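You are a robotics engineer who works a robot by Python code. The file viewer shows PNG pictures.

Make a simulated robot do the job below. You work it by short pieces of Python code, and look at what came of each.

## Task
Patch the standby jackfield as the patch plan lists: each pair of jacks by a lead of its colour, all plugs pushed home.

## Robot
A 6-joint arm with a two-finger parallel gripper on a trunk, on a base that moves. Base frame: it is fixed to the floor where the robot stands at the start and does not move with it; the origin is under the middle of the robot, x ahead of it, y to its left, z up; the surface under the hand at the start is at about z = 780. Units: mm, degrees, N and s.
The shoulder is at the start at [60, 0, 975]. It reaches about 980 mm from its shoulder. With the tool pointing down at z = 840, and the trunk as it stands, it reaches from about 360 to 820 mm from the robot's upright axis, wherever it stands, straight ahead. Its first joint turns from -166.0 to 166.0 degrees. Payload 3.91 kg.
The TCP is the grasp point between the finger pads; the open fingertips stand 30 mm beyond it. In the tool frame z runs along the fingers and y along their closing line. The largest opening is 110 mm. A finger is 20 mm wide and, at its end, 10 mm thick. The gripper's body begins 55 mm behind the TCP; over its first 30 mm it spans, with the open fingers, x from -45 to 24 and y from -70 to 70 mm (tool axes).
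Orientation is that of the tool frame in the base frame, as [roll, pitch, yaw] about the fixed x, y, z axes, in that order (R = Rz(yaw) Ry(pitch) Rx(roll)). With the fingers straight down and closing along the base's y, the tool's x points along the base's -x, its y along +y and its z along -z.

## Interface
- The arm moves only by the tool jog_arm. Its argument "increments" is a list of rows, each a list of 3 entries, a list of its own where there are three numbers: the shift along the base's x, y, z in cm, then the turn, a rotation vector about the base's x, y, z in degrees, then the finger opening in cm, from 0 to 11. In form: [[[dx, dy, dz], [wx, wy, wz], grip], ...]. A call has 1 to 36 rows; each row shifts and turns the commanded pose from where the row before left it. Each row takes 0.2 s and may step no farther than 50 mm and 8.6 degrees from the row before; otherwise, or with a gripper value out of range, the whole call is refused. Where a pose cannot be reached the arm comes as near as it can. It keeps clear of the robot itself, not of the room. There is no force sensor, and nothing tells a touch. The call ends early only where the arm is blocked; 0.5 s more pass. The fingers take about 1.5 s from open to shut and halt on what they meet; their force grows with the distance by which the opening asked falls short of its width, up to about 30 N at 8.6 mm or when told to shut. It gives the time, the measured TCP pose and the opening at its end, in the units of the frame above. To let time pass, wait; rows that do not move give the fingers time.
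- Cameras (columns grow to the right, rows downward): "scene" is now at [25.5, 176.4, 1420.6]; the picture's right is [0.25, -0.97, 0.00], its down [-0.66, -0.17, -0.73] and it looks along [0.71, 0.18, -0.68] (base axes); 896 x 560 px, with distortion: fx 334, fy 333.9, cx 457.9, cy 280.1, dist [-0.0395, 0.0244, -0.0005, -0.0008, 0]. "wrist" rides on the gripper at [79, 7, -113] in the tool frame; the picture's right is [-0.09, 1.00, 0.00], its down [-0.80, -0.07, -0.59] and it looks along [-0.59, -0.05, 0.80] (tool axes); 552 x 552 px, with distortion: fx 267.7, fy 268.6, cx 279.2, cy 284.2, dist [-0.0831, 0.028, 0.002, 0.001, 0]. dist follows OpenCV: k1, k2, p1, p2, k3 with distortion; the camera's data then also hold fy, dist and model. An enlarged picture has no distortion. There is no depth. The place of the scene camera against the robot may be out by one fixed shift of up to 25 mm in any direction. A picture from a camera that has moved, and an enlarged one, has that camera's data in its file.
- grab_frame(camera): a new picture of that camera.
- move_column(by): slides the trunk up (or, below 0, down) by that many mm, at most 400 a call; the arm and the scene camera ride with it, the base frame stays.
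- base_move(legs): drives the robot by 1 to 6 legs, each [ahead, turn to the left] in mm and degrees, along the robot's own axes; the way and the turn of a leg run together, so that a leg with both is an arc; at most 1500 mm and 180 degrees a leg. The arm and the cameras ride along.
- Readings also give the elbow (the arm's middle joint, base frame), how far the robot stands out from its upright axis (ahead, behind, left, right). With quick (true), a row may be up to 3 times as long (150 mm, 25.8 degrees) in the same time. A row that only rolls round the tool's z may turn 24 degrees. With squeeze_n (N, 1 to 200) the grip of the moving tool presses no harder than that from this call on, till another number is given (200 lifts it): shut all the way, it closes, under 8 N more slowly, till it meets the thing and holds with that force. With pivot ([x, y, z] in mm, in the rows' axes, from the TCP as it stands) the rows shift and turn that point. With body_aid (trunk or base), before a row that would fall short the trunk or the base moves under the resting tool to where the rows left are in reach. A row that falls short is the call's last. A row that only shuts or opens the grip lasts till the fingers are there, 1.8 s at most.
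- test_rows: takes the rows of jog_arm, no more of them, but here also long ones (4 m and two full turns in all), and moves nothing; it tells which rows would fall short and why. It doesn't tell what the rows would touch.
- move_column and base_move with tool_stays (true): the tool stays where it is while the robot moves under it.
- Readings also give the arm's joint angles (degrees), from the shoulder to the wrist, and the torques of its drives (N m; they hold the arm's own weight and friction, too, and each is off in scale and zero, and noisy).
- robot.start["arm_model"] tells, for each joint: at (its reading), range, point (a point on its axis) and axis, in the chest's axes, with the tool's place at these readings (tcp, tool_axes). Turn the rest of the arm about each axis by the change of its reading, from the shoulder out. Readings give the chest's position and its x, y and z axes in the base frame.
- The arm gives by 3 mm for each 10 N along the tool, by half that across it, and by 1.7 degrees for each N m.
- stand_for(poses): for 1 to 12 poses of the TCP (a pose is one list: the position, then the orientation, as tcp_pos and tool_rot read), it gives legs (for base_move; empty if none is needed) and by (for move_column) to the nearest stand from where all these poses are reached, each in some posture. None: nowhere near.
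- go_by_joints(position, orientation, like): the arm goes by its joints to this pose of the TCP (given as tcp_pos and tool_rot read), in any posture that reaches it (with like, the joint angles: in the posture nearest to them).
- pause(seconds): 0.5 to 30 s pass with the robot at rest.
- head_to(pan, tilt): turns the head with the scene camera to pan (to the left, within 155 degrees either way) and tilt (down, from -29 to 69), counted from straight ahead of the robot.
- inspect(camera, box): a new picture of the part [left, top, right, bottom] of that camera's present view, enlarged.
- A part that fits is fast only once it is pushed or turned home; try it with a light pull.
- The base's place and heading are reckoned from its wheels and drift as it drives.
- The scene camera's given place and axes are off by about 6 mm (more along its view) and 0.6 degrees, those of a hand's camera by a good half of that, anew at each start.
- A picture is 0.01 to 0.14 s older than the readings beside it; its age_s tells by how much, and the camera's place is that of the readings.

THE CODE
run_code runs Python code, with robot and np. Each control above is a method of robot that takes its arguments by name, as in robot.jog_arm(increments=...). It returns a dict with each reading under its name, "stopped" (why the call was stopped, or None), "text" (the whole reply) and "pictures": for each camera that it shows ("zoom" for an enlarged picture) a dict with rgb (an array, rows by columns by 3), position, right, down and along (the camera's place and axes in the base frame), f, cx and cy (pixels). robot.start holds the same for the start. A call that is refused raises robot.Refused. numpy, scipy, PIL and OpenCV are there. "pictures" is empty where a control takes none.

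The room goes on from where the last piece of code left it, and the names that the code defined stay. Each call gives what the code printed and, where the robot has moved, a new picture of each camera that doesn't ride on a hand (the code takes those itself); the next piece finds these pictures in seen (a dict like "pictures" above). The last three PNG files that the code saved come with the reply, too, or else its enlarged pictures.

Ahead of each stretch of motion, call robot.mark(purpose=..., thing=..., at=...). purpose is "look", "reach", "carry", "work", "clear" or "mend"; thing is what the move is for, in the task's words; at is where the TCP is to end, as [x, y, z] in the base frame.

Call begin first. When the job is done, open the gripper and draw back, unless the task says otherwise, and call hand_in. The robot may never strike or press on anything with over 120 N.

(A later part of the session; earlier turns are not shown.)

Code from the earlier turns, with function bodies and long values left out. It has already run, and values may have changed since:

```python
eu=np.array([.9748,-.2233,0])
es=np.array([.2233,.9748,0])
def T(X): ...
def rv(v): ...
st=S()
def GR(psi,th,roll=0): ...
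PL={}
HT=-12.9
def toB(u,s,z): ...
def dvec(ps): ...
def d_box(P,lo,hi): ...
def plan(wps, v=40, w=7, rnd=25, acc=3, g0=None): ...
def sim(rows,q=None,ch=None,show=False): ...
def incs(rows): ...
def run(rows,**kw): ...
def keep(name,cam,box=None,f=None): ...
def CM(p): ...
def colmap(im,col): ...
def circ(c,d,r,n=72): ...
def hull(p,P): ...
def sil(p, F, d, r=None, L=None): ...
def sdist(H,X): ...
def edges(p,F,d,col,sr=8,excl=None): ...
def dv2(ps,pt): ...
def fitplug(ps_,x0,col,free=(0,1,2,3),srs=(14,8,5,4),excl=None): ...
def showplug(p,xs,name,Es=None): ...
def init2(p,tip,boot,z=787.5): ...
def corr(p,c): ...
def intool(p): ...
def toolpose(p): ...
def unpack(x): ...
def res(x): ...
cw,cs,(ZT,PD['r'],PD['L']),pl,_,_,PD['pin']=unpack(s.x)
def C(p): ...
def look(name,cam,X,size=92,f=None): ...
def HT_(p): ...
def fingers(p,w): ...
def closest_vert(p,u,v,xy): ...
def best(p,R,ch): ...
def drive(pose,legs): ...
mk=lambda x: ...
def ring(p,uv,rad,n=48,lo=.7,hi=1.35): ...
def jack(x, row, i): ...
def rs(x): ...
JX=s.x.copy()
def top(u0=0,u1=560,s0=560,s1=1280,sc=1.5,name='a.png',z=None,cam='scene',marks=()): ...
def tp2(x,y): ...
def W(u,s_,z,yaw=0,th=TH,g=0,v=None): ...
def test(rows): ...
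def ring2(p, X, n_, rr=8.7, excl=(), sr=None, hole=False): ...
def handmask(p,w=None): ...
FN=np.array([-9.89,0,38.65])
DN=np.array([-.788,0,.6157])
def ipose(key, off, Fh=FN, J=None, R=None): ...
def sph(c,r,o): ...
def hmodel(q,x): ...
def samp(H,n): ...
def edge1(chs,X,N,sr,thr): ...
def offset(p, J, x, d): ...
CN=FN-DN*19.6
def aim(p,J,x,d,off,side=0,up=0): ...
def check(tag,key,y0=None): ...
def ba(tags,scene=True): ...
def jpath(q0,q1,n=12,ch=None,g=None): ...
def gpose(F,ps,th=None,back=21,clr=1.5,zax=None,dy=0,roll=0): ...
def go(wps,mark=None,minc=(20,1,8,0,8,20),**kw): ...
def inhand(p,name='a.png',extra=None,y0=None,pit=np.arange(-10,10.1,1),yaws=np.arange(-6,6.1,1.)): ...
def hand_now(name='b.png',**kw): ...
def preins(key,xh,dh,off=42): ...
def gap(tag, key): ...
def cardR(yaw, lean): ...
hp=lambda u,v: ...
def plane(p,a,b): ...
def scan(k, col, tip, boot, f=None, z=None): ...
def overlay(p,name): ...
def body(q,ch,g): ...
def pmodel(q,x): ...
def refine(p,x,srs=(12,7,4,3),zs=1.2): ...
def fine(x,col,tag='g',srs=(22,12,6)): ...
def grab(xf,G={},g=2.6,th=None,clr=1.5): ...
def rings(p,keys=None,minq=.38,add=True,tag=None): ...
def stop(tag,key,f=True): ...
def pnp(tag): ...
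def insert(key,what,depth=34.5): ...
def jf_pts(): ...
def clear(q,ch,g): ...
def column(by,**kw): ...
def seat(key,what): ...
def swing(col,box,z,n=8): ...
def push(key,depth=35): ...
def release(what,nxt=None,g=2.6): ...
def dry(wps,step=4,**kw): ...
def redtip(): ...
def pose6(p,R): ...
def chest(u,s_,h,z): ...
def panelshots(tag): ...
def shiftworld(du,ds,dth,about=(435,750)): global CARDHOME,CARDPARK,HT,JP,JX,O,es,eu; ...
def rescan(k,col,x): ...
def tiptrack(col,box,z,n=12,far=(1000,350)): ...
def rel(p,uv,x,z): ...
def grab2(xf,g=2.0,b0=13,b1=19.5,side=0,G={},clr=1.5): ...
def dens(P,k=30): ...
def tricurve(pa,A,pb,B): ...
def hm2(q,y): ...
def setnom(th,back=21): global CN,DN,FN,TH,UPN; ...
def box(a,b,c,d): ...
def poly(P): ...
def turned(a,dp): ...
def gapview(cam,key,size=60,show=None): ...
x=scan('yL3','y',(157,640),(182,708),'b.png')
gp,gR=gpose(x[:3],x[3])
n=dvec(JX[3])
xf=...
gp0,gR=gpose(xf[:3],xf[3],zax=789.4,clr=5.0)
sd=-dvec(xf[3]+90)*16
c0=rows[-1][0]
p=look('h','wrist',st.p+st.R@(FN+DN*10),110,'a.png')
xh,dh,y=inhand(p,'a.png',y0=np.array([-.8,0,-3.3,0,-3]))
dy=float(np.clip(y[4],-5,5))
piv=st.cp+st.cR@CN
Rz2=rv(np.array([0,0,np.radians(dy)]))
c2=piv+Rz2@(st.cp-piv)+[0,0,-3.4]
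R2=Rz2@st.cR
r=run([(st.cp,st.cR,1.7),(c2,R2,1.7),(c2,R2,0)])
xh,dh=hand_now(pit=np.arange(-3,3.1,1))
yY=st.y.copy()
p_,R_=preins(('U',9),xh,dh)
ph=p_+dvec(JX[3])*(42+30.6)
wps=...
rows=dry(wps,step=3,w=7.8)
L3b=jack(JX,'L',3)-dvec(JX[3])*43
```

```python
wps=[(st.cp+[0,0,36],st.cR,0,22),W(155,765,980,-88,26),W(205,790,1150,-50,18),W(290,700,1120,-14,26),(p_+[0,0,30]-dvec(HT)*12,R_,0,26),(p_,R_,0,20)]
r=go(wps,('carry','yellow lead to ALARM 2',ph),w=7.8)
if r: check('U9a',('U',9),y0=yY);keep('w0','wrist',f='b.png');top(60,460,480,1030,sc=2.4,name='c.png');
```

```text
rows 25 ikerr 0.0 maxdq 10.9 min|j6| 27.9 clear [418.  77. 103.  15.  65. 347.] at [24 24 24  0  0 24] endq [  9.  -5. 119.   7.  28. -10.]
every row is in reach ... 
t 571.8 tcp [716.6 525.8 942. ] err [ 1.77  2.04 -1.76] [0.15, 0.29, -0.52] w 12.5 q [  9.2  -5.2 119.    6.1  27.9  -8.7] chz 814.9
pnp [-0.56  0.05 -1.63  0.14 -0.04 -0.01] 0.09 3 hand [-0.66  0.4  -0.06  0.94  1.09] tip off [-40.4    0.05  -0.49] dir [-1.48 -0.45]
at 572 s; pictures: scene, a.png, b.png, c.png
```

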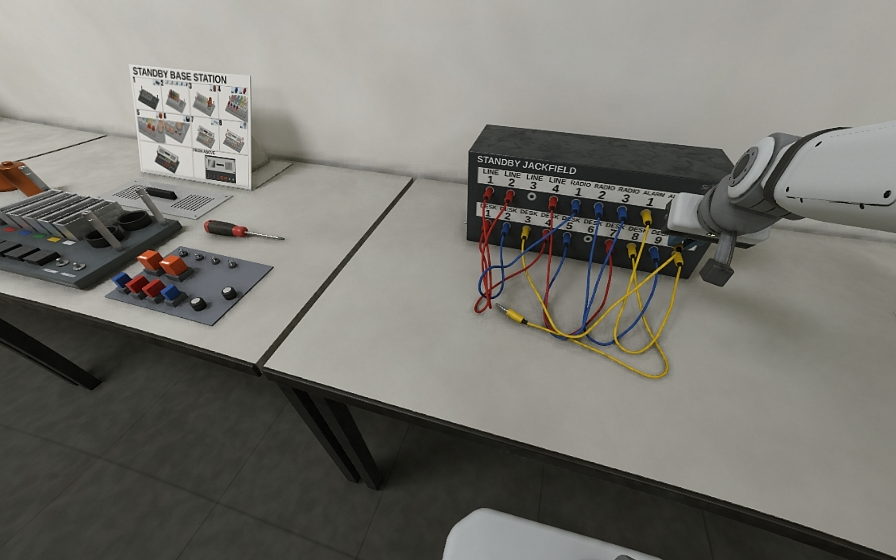

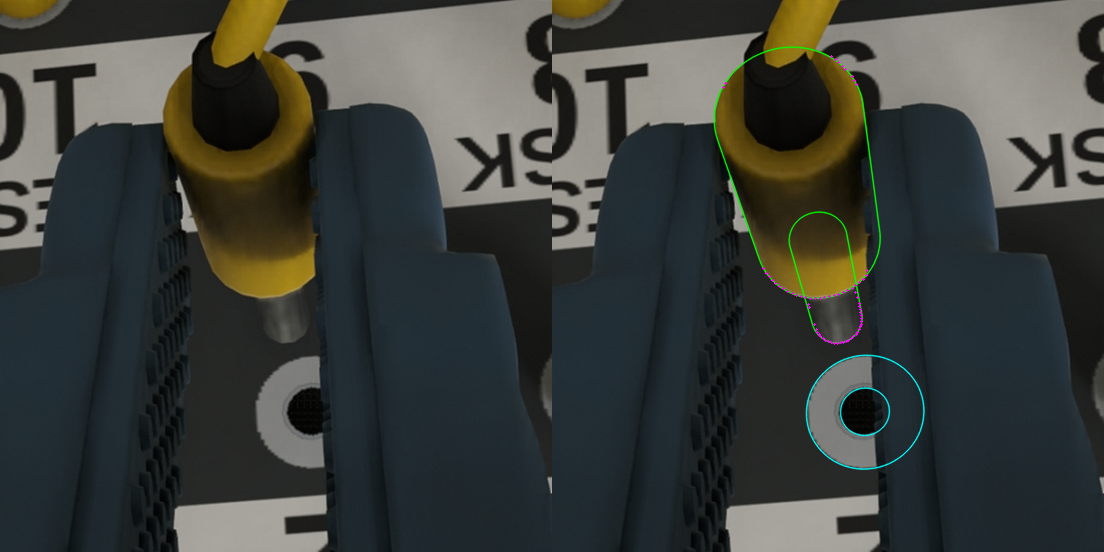

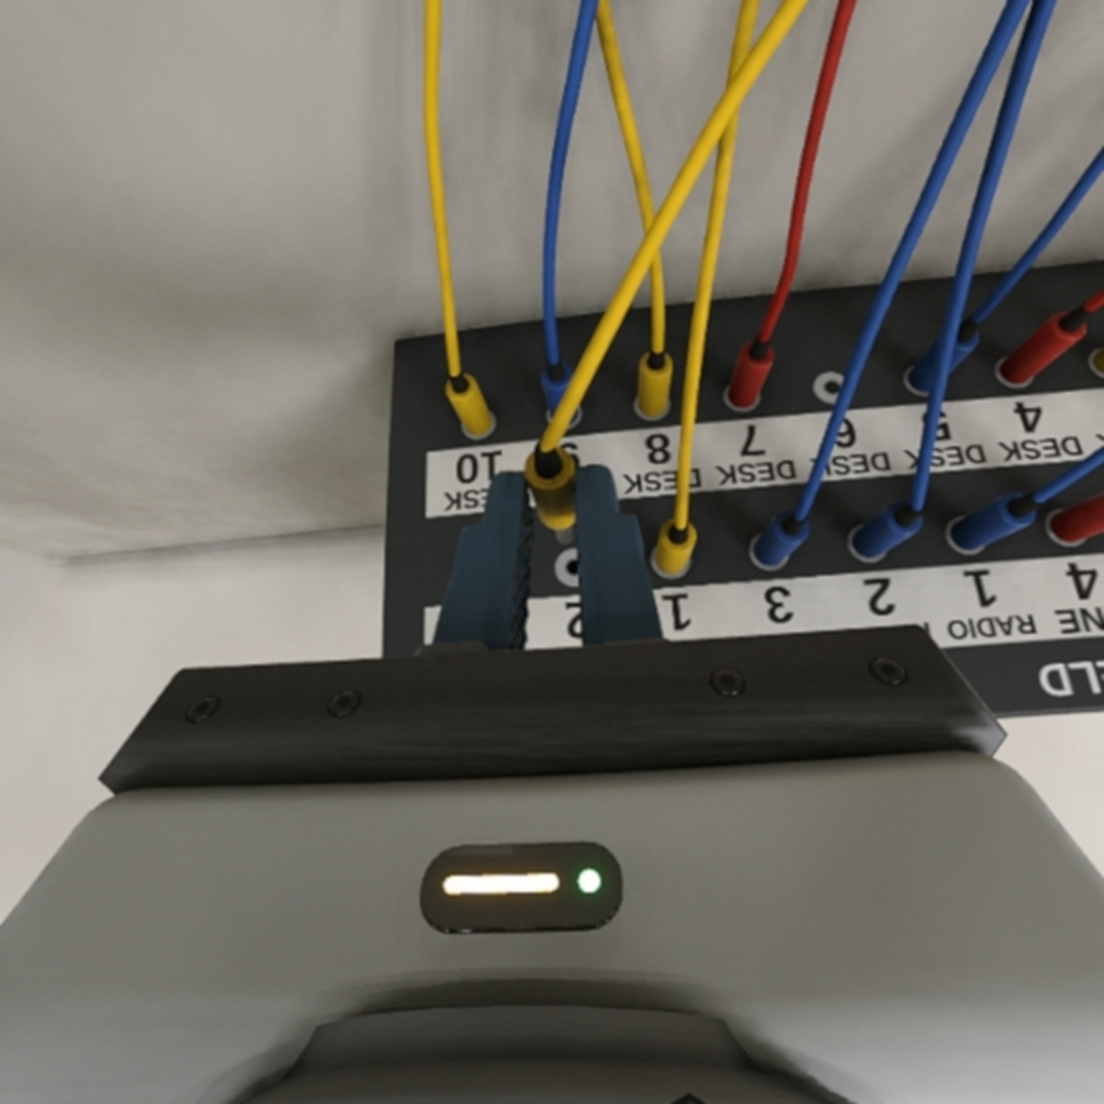

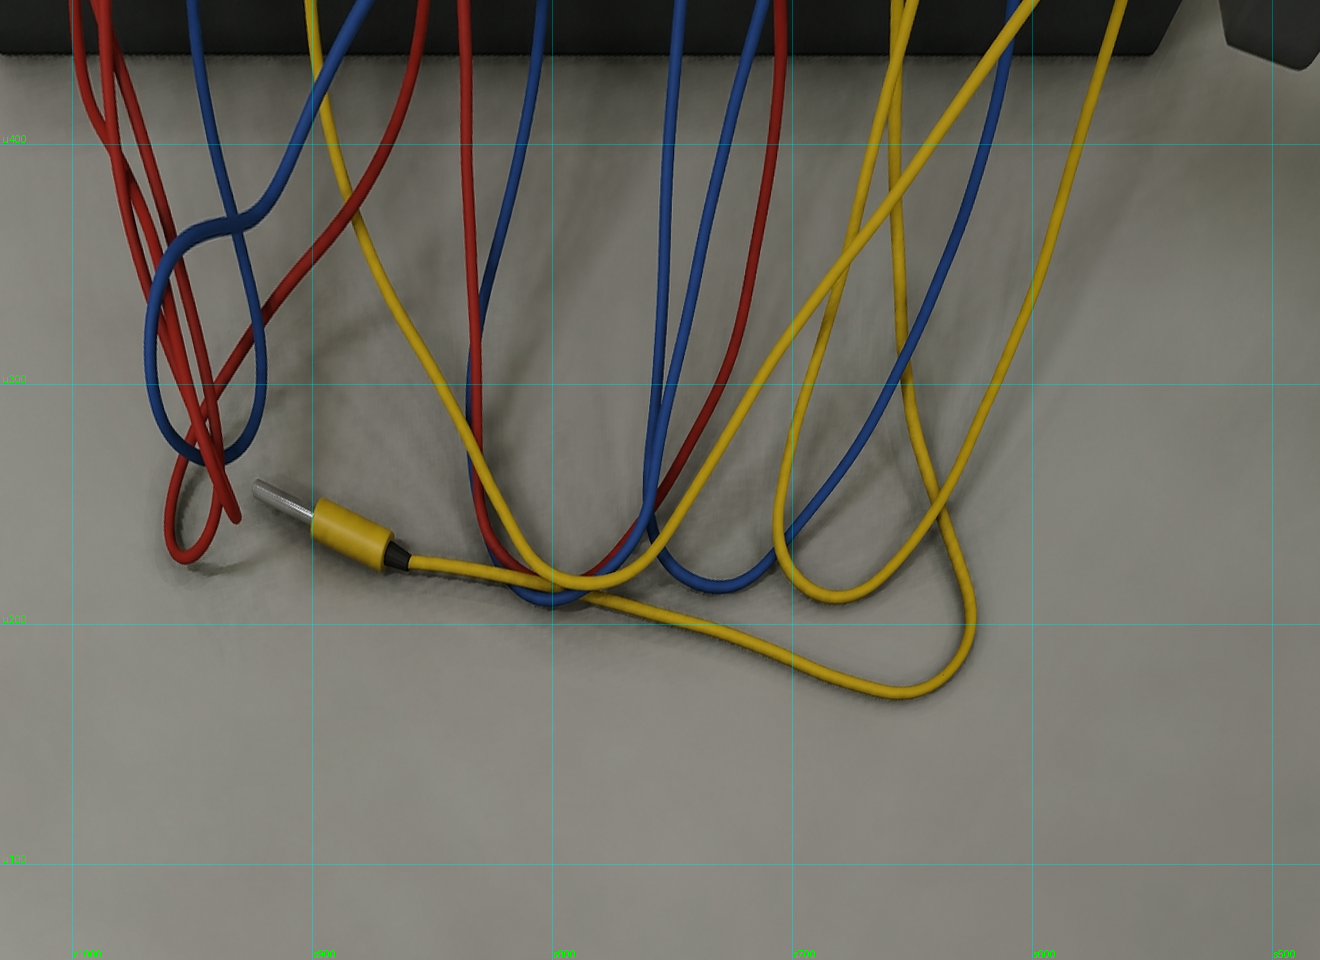

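```python
ok=seat(('U',9),'yellow plug in ALARM 2')
if ok:
    for k in(('U',9),('U',8),('U',7)):
        try: print(k,gapview('wrist',k,80)[:4])
        except Exception as e: print(k,e)
look('z','scene',toB(230,830,ZT+5),80,'b.png')
top(60,460,480,1030,sc=2.4,name='c.png');
```

```text
t 573.4 tcp [750.3 514.2 942.8] err [ 0.2   0.67 -0.97] [0.17, -0.17, -0.08] w 12.5 q [  9.4  -0.3 114.1   9.2  27.2 -12.9] chz 814.9
pnp [-0.66  0.2  -1.05  0.13 -0.03 -0.01] 0.03 1 hand [-0.62  0.36 -0.11  0.9   1.16] tip off [-2.74  0.51  0.25] dir [0.39 0.46]
stopped None lag 6.7 F 29.9 -2.0 -7.5 gap -0.2 3 w 12.5
released, gap (np.float64(-0.4476090575507915), 3)
('U', 9) (np.float64(-0.25), array([-0.2,  0.7]), 71, 31)
('U', 8) (np.float64(0.45), array([-0.1,  0.8]), 60, 30)
('U', 7) (np.float64(0.29), array([0. , 0.9]), 75, 28)
at 576 s; pictures: scene, a.png, b.png, c.png
```

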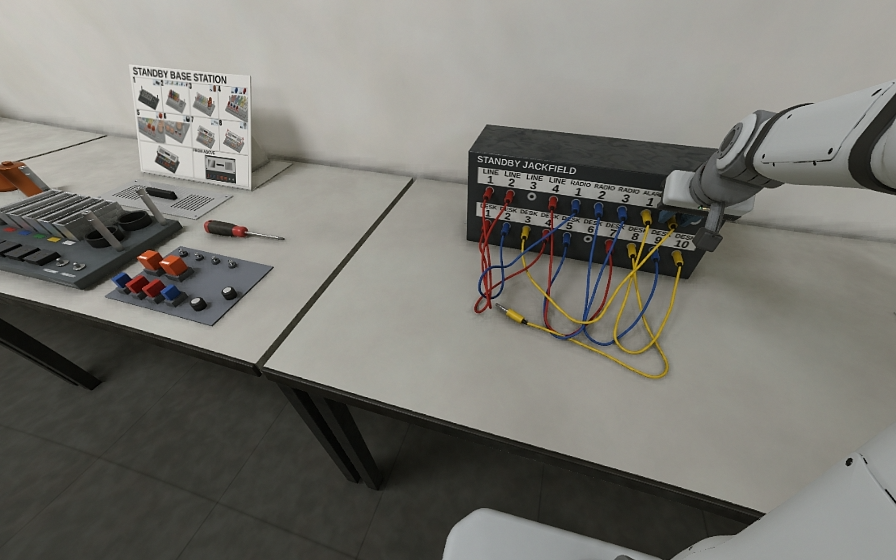

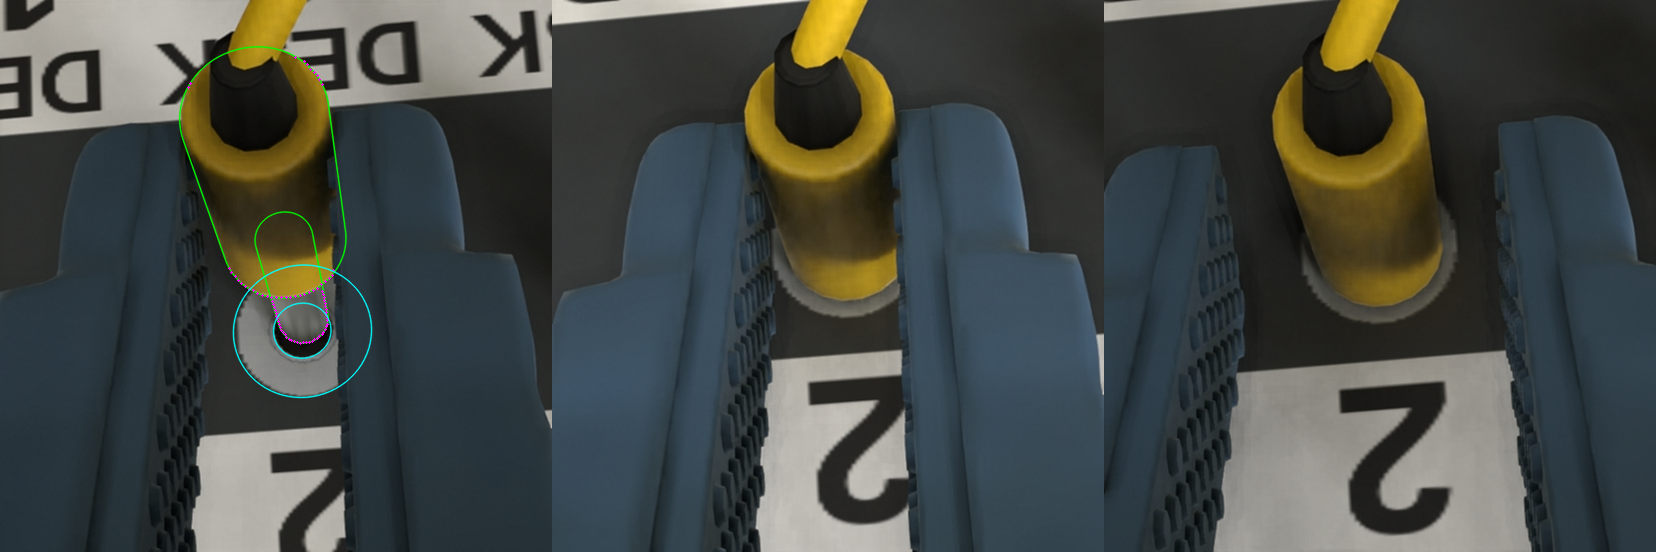

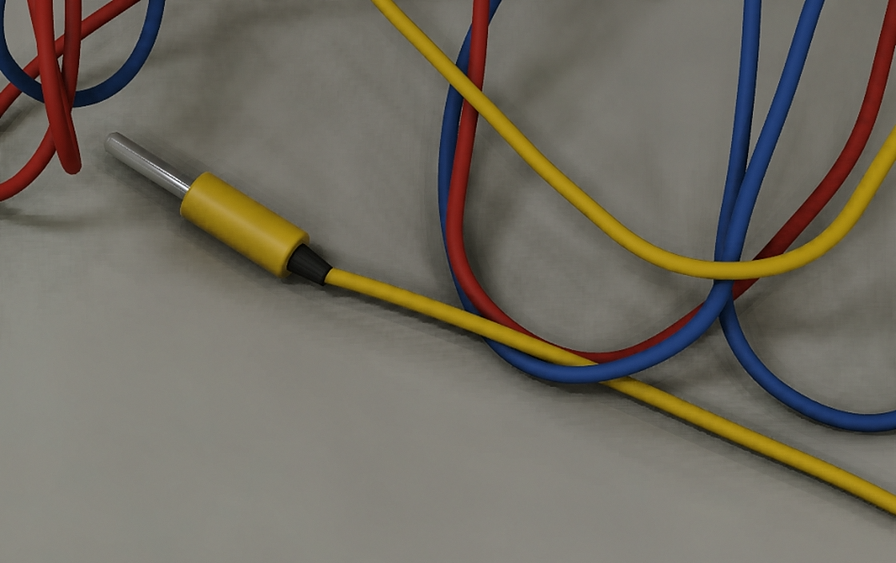

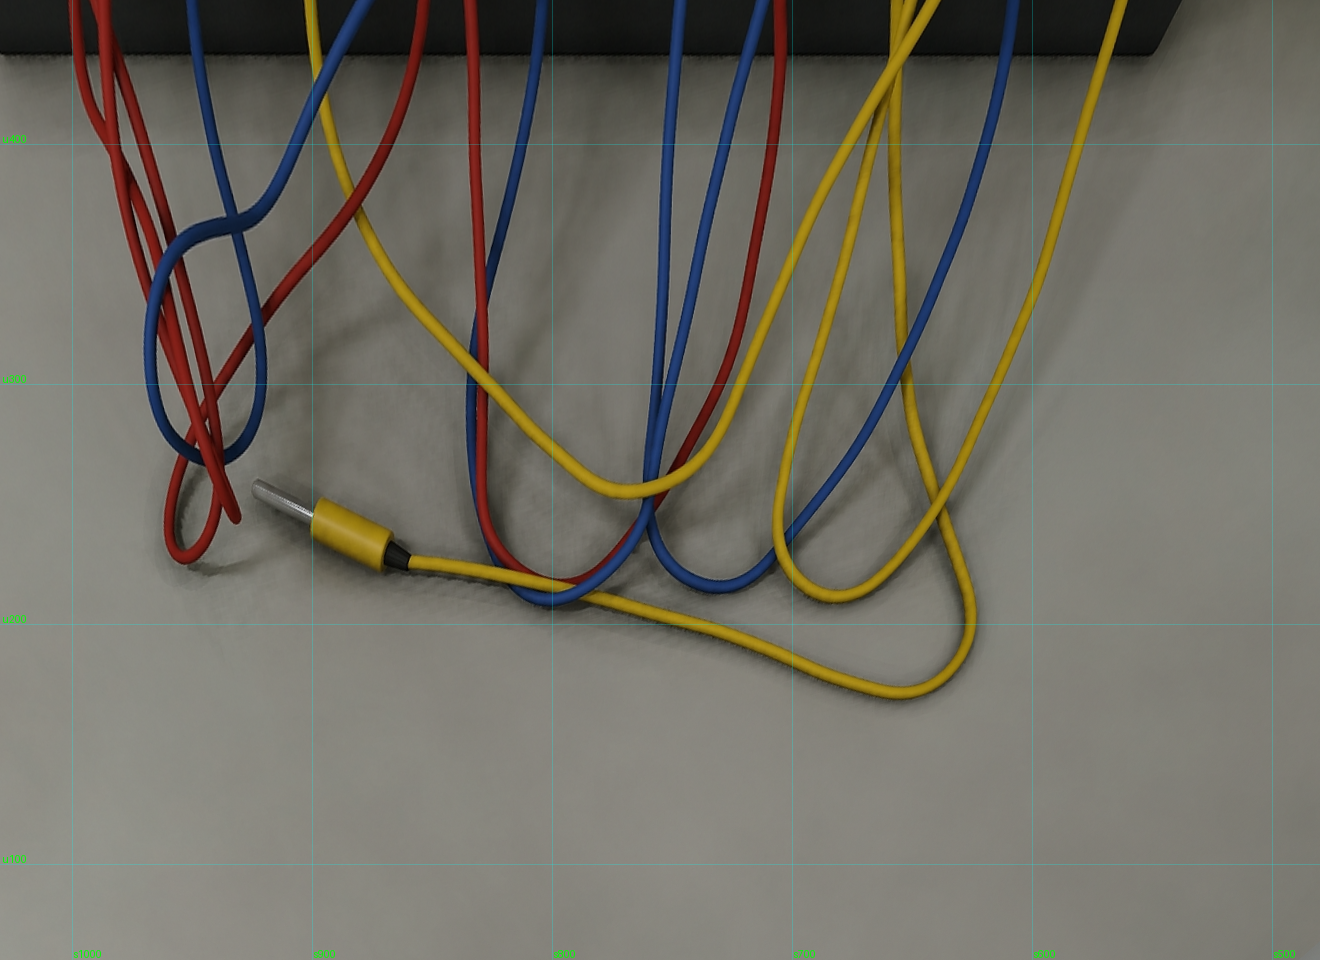

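```python
print(T(st.cp),st.q,st.ch[0],getattr(st,'g',None))
keep('s','scene',None,'b.png')
top(0,560,480,1200,sc=1.6,name='a.png')
```

```text
[401.13 639.42 944.72] [  8.7   4.3 108.4   7.4  28.9 -10.3] [201.9 695.9 815.1] 2.6
at 576 s; pictures: b.png, a.png
```

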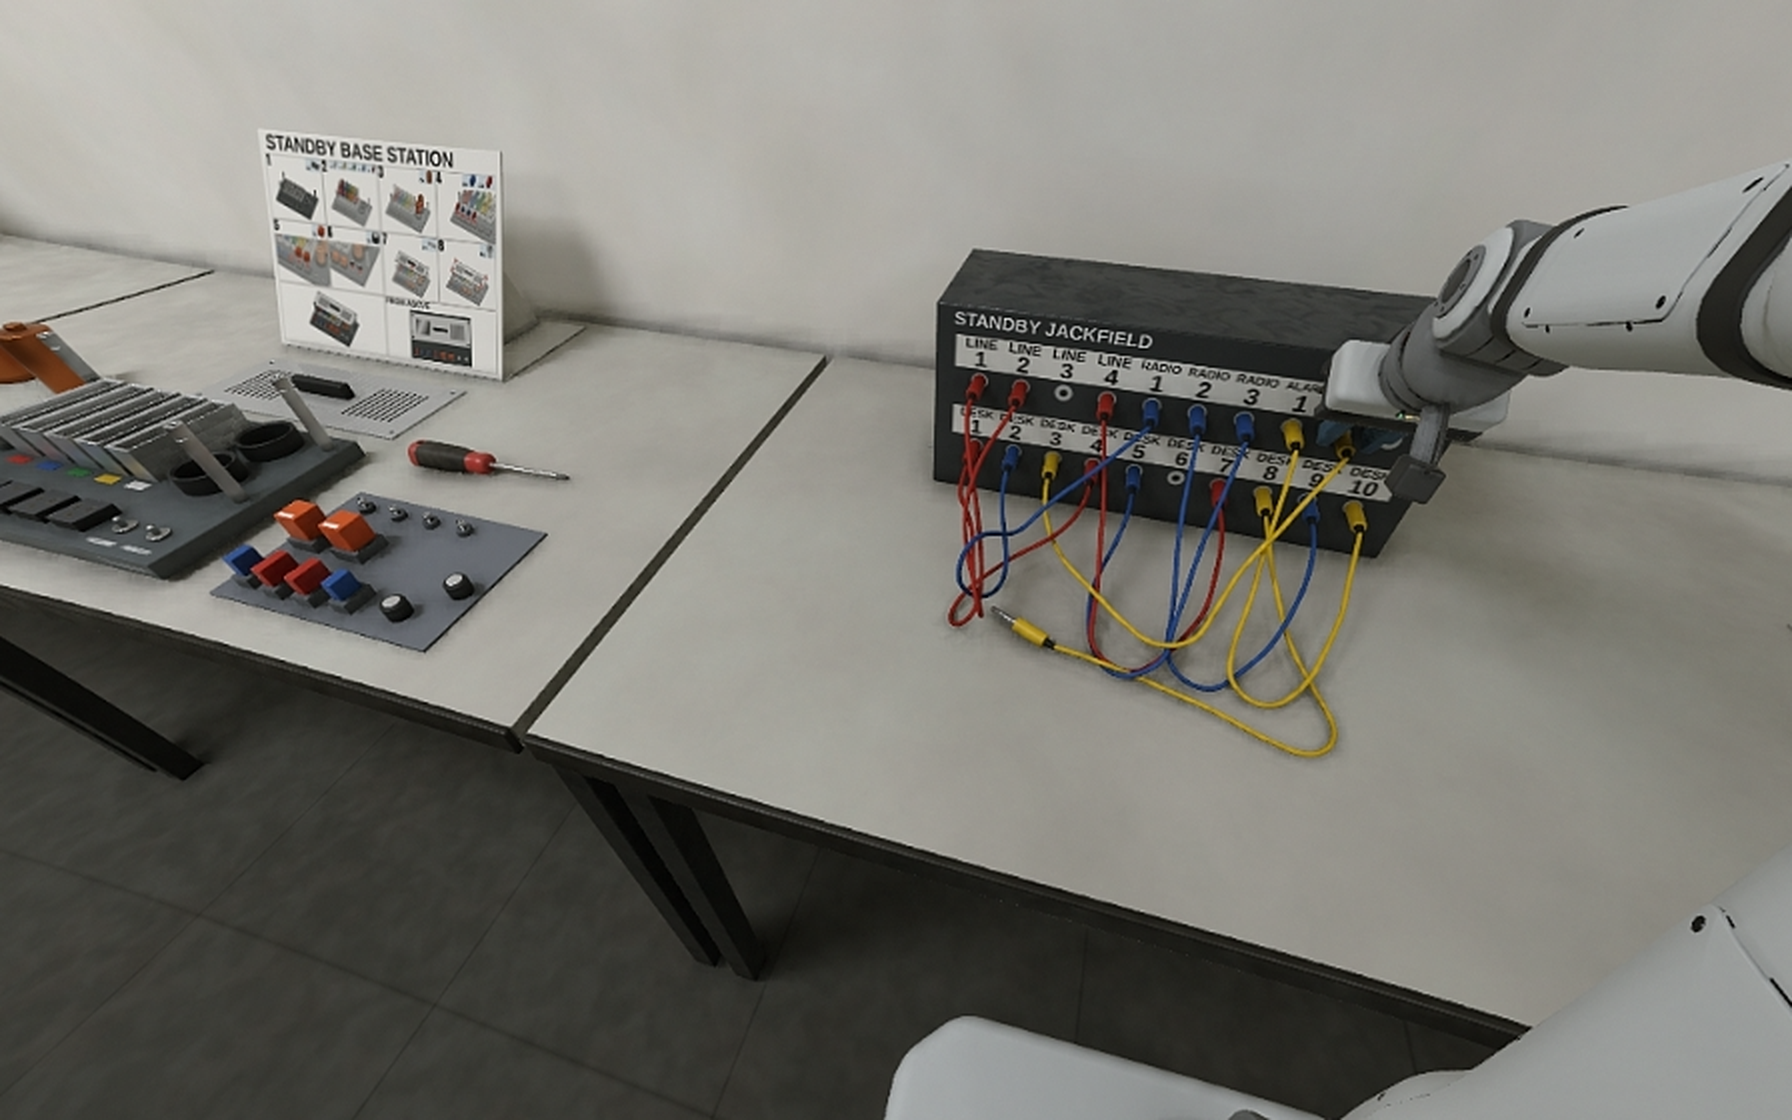

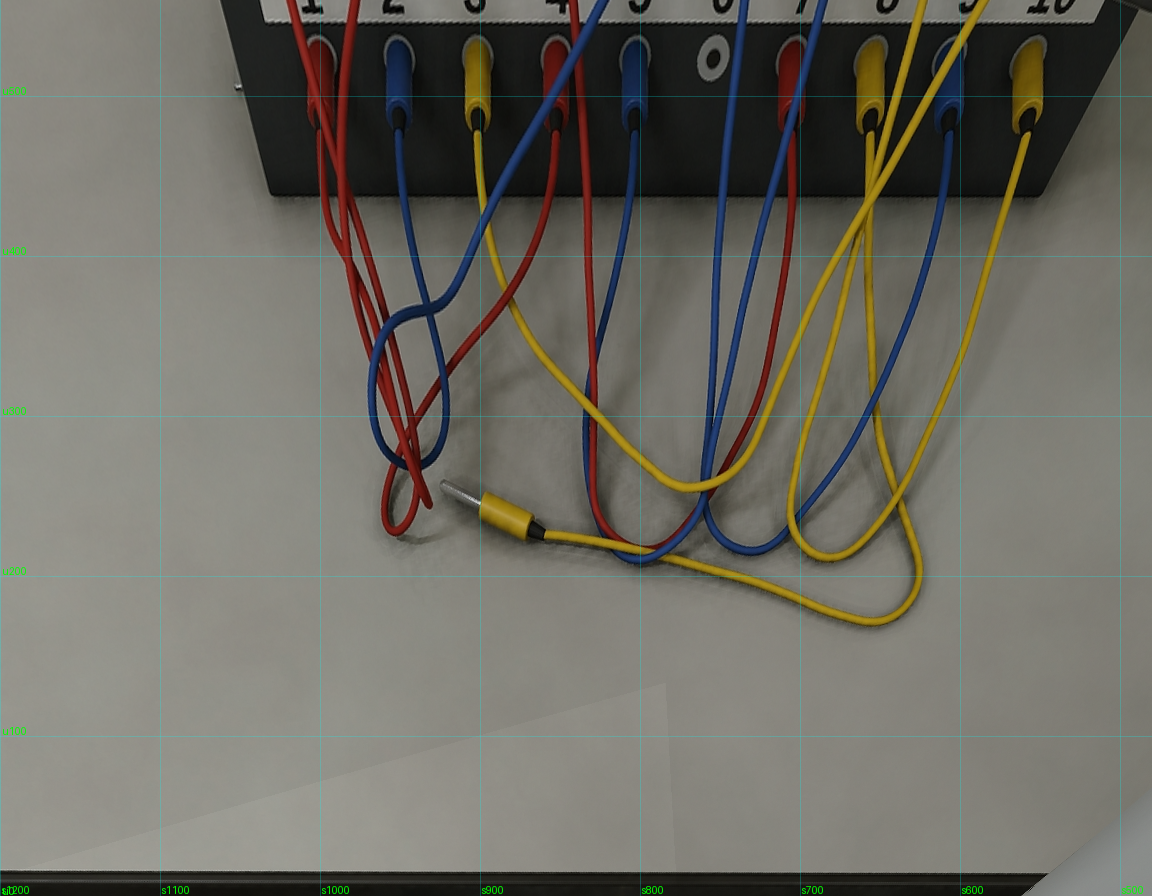

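```python
look('z','scene',toB(225,790,ZT+5),70,'a.png')
x=scan('Y8','y',(257,924),(226,858),'b.png')
look('z2','scene',toB(260,680,ZT+5),100,'c.png')
```

```text
Y8 [240.6 897.4 788.5] 63.8 m 0.81 103
at 576 s; pictures: a.png, b.png, c.png
```

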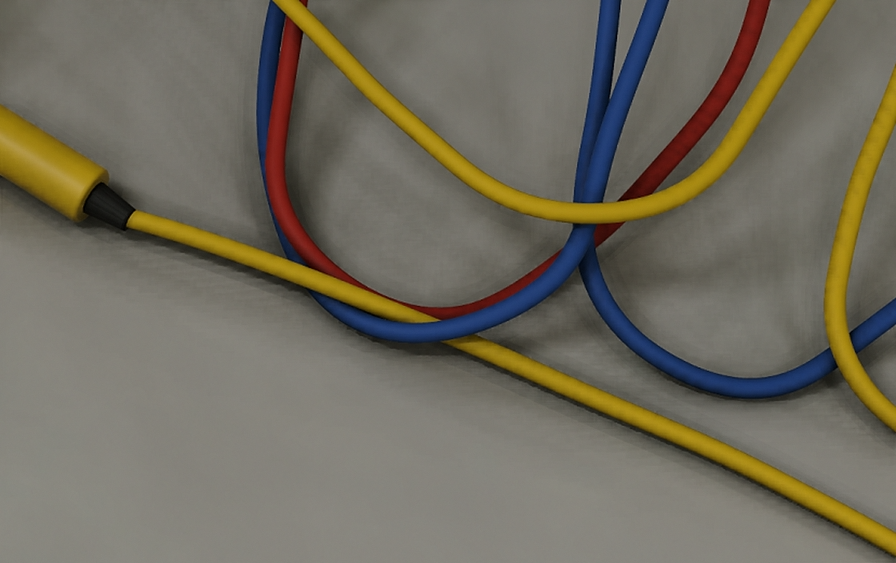

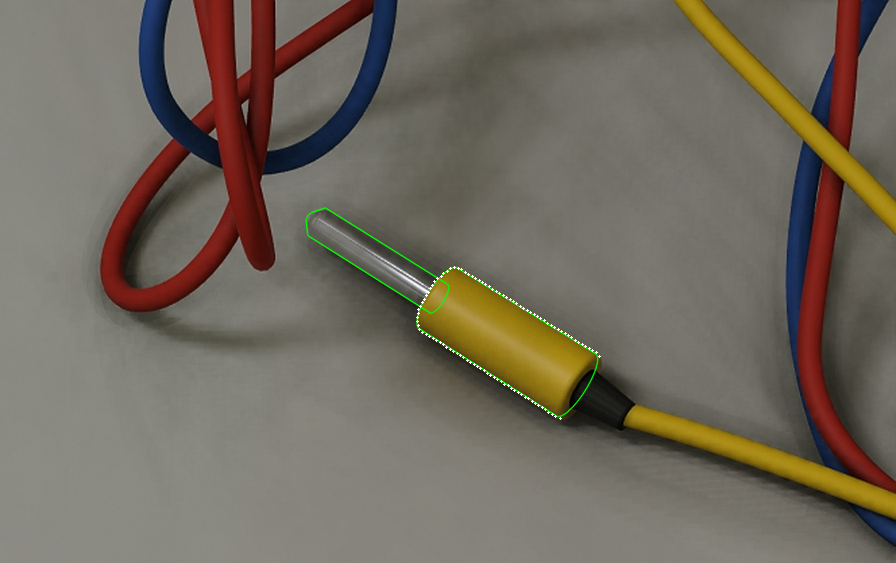

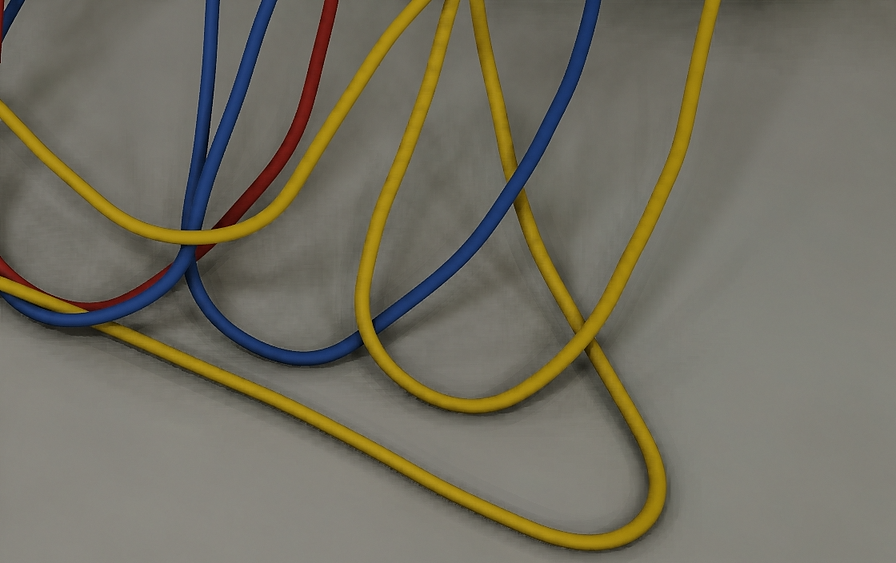

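```python
n=dvec(JX[3]);x=PL['Y8'].copy();x[:3]+=es*3-eu*2
gp,gR=gpose(x[:3],x[3]);print(T(gp))
wps=[(st.cp+[0,0,24]-n*10,st.cR,2.6,18),W(335,680,985,10,g=2.6),W(255,800,950,42,g=2.6),(gp+[0,0,75]-dvec(x[3])*8,gR,2.6,32),(gp+[0,0,30],gR,2.6,22)]
rows=dry(wps,step=2);test(rows)
```

```text
[224.61 872.01 813.07]
rows 16 ikerr 0.0 maxdq 7.8 min|j6| 28.9 clear [417.  12.  46.  33.  83. 282.] at [ 0  0  0 15 15  0] endq [-10.  -3. 133.  54.  37. -93.]
0 [396. 641. 952.] [  9.   3. 108.   7.  30. -11.] 0.0
2 [369. 656. 974.] [  8.  -1. 110.  11.  34. -17.] 0.0
4 [322. 700. 979.] [  6.  -8. 115.  20.  38. -32.] 0.0
6 [288. 751. 964.] [  2. -11. 120.  28.  39. -46.] 0.0
8 [257. 798. 947.] [ -2. -12. 124.  35.  41. -59.] 0.0
10 [239. 832. 920.] [ -5. -10. 127.  41.  42. -71.] 0.0
12 [225. 860. 887.] [ -8.  -7. 130.  47.  41. -83.] 0.0
14 [224. 870. 852.] [-10.  -4. 133.  52.  38. -91.] 0.0
every row is in reach ...
at 576 s; pictures: scene
```

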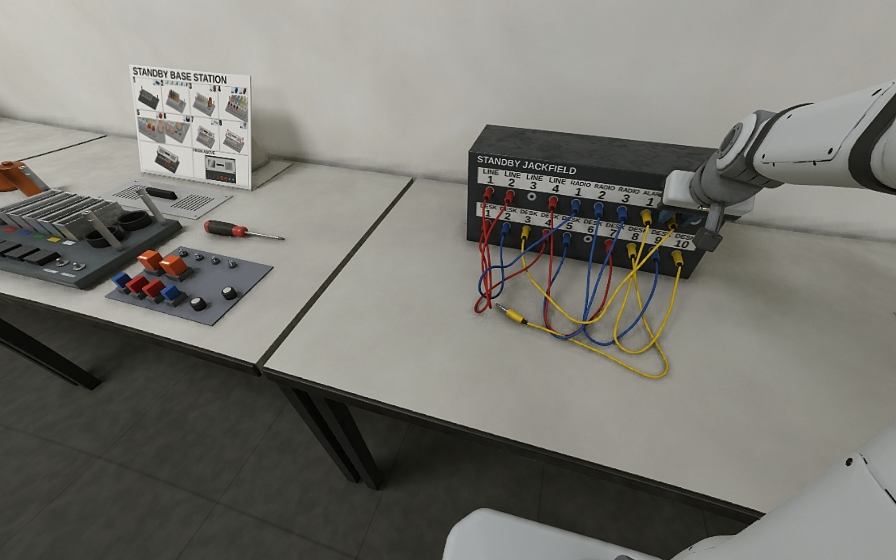

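```python
r=go(wps,('reach','free plug of the yellow lead from DESK 8',gp))
if r: xf=fine(x,'y')
```

```text
rows 16 ikerr 0.0 maxdq 7.8 min|j6| 28.9 clear [417.  12.  46.  33.  83. 282.] at [ 0  0  0 15 15  0] endq [-10.  -3. 133.  54.  37. -93.]
every row is in reach ... 
t 579.4 tcp [664.5 773.  840.6] err [ 0.14  0.16 -2.47] [-0.07, -0.25, -0.28] w 25.7 q [-10.1  -2.7 133.7  54.4  36.2 -93.2] chz 815.1
plug [234.62 893.89 790.71] 63.7 pitch -1.0 shift [-5.33 -5.38  2.21 -0.12 -1.04] track [-0.31  1.57 -0.41]
at 579 s; pictures: scene, a.png
```

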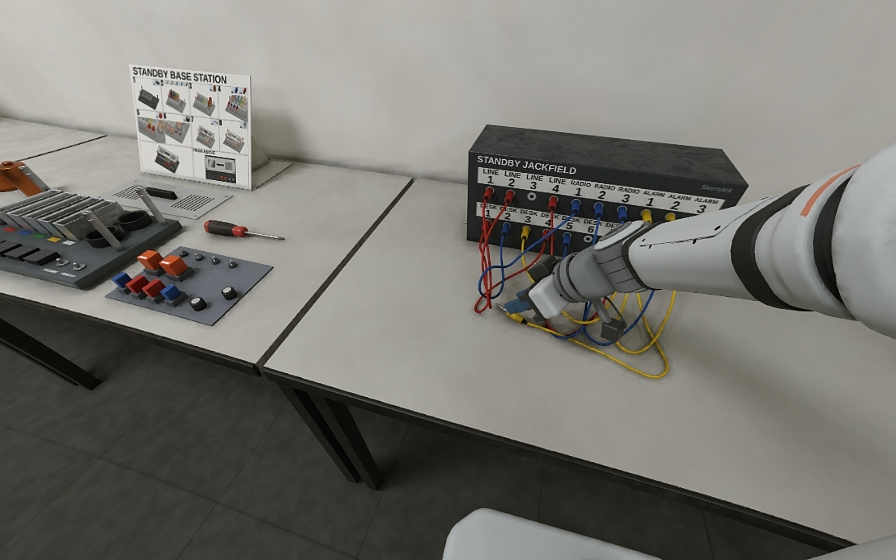

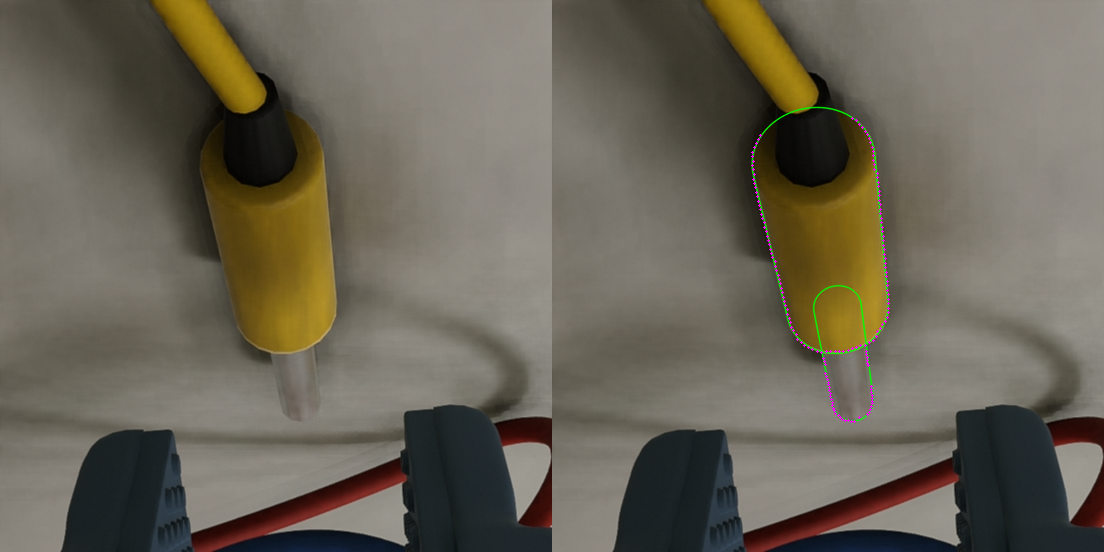

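```python
xh,dh=grab(xf)
keep('w','wrist',None,'c.png');keep('s','scene',[420,160,760,400],'a.png')
```

```text
t 581.4 tcp [660.7 767.  814.5] err [ 1.4   1.08 -0.89] [-0.02, -0.19, -0.1] w 12.4 q [  -8.8   -0.6  136.5   60.3   34.3 -101.4] chz 815.2
hand [-0.5   0.27 -1.23  0.8  -0.2 ]
at 581 s; pictures: scene, b.png, c.png, a.png
```

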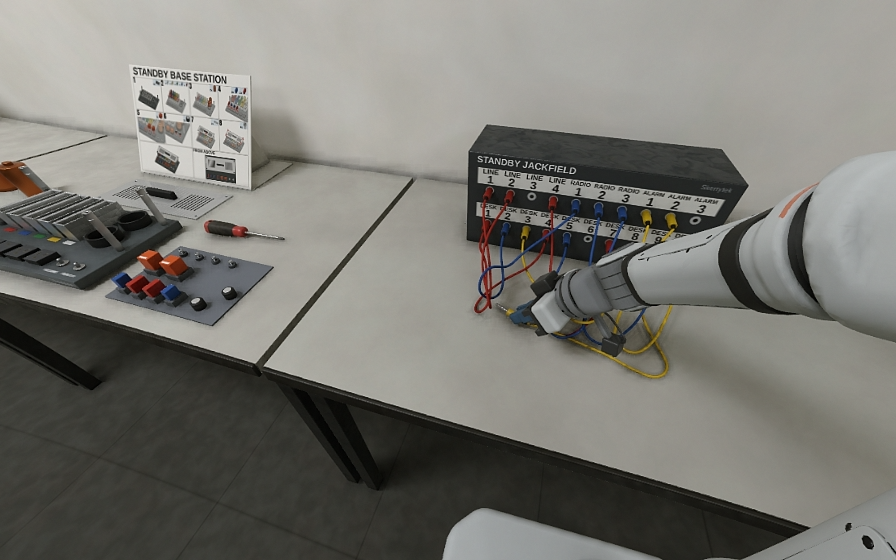

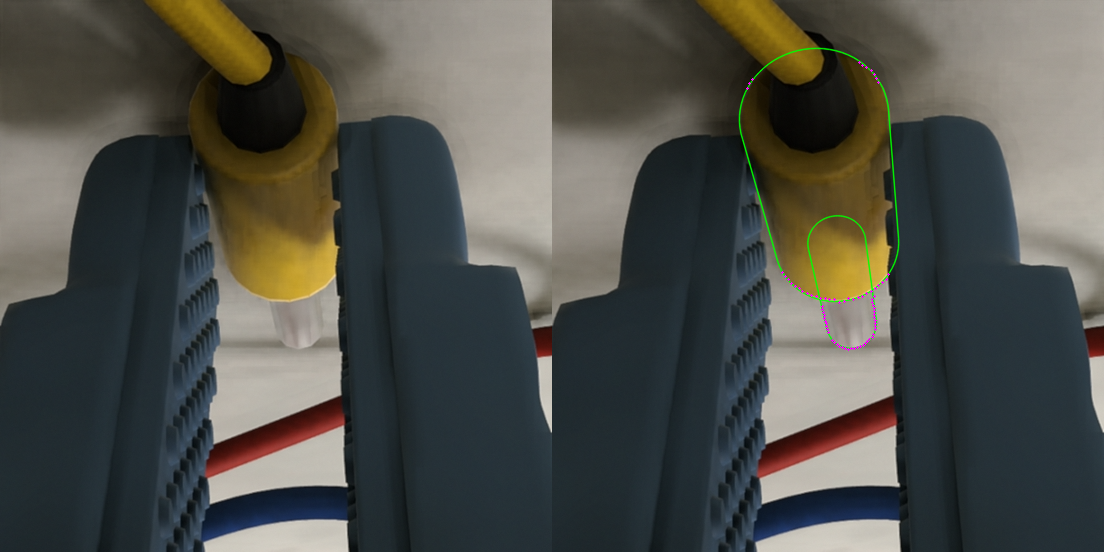

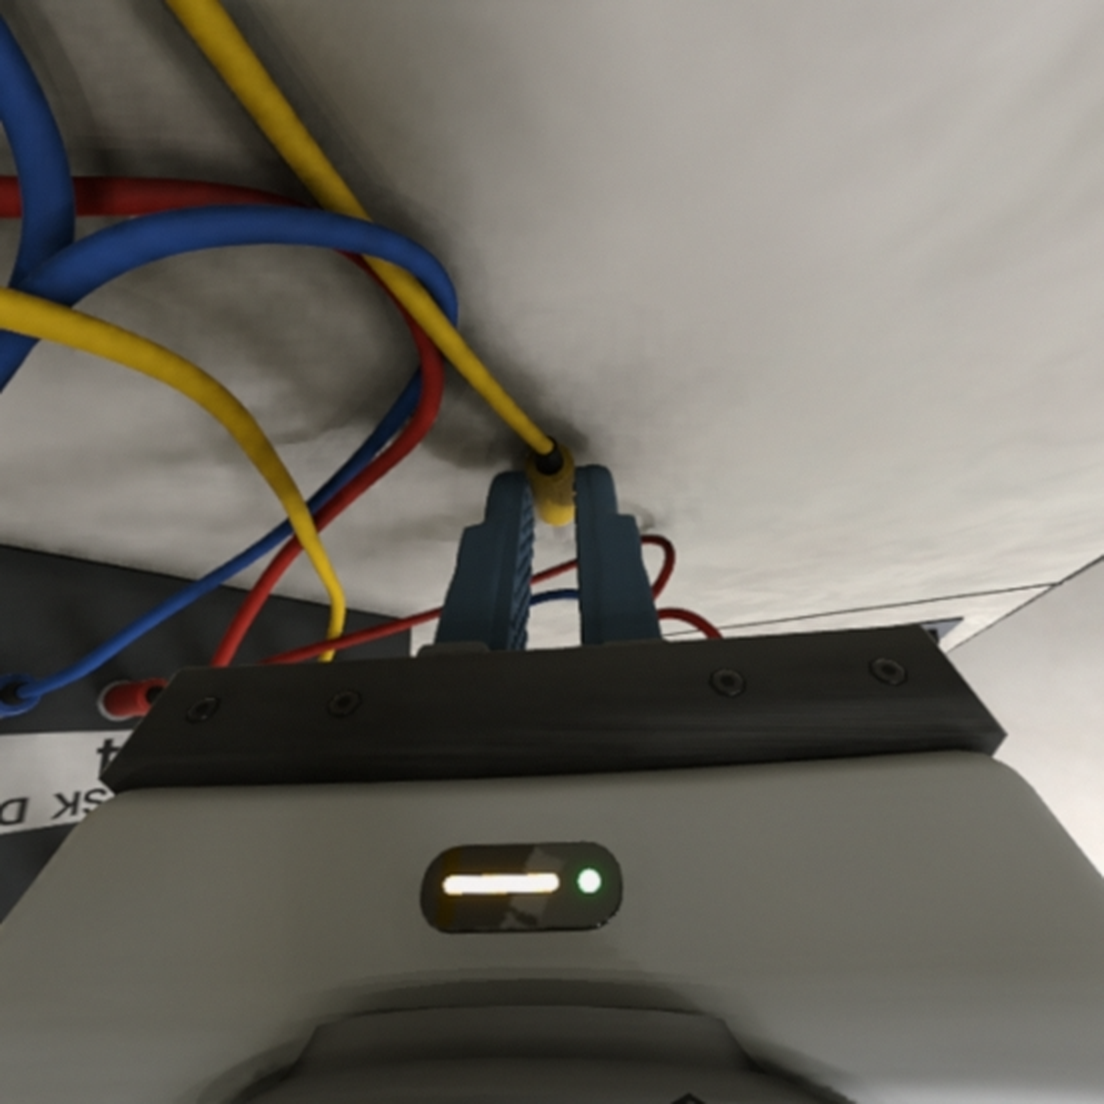

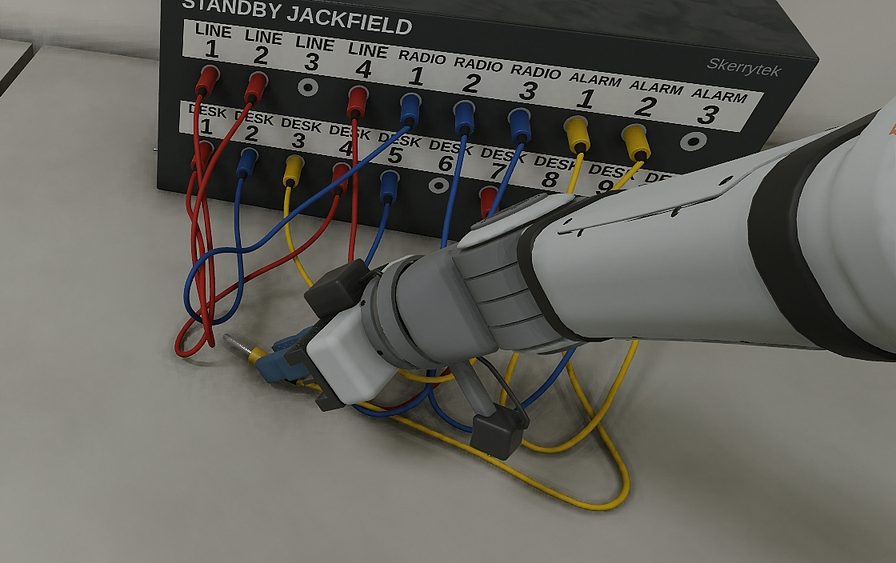

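```python
p_,R_=preins(('U',10),xh,dh);print(T(p_))
tgt=ipose(('U',10),-29.5)[0]
wps=[(st.cp+[0,0,42],st.cR,0,22),W(210,828,905,52,v=30),W(215,735,945,27,v=30),(toB(262,640,955),GR(HT+6,38),0,26)]
rows=dry(wps,step=2,v=30)
r=go(wps,('carry','yellow plug to ALARM 3',tgt),v=30)
keep('w','wrist',None,'c.png');keep('s','scene',[420,160,760,400],'a.png')
```

```text
[330.93 597.91 944.92]
rows 14 ikerr 0.0 maxdq 7.9 min|j6| 34.3 clear [408. 146. 166.  14.  63. 416.] at [13 13  0  0  0 13] endq [ 15. -15. 126.  21.  35. -32.]
0 [221. 864. 823.] [ -9.  -2. 136.  58.  35. -99.] 0.0
2 [219. 857. 860.] [ -8.  -6. 134.  51.  38. -89.] 0.0
4 [212. 825. 901.] [ -5. -14. 133.  43.  40. -73.] 0.0
6 [213. 777. 927.] [  1. -18. 133.  36.  39. -60.] 0.0
8 [221. 728. 944.] [  6. -20. 131.  29.  39. -48.] 0.0
10 [241. 683. 950.] [ 11. -18. 129.  25.  37. -41.] 0.0
12 [259. 646. 954.] [ 14. -16. 126.  21.  35. -34.] 0.0
rows 14 ikerr 0.0 maxdq 7.9 min|j6| 34.3 clear [408. 146. 166.  14.  63. 416.] at [13 13  0  0  0 13] endq [ 15. -15. 126.  21.  35. -32.]
every row is in reach ... 
t 584.6 tcp [648.  539.4 953.3] err [ 1.    0.86 -1.7 ] [0.16, -0.02, -0.18] w 12.2 q [ 14.8 -15.  125.9  20.6  34.5 -32. ] chz 815.1
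at 585 s; pictures: scene, c.png, a.png
```

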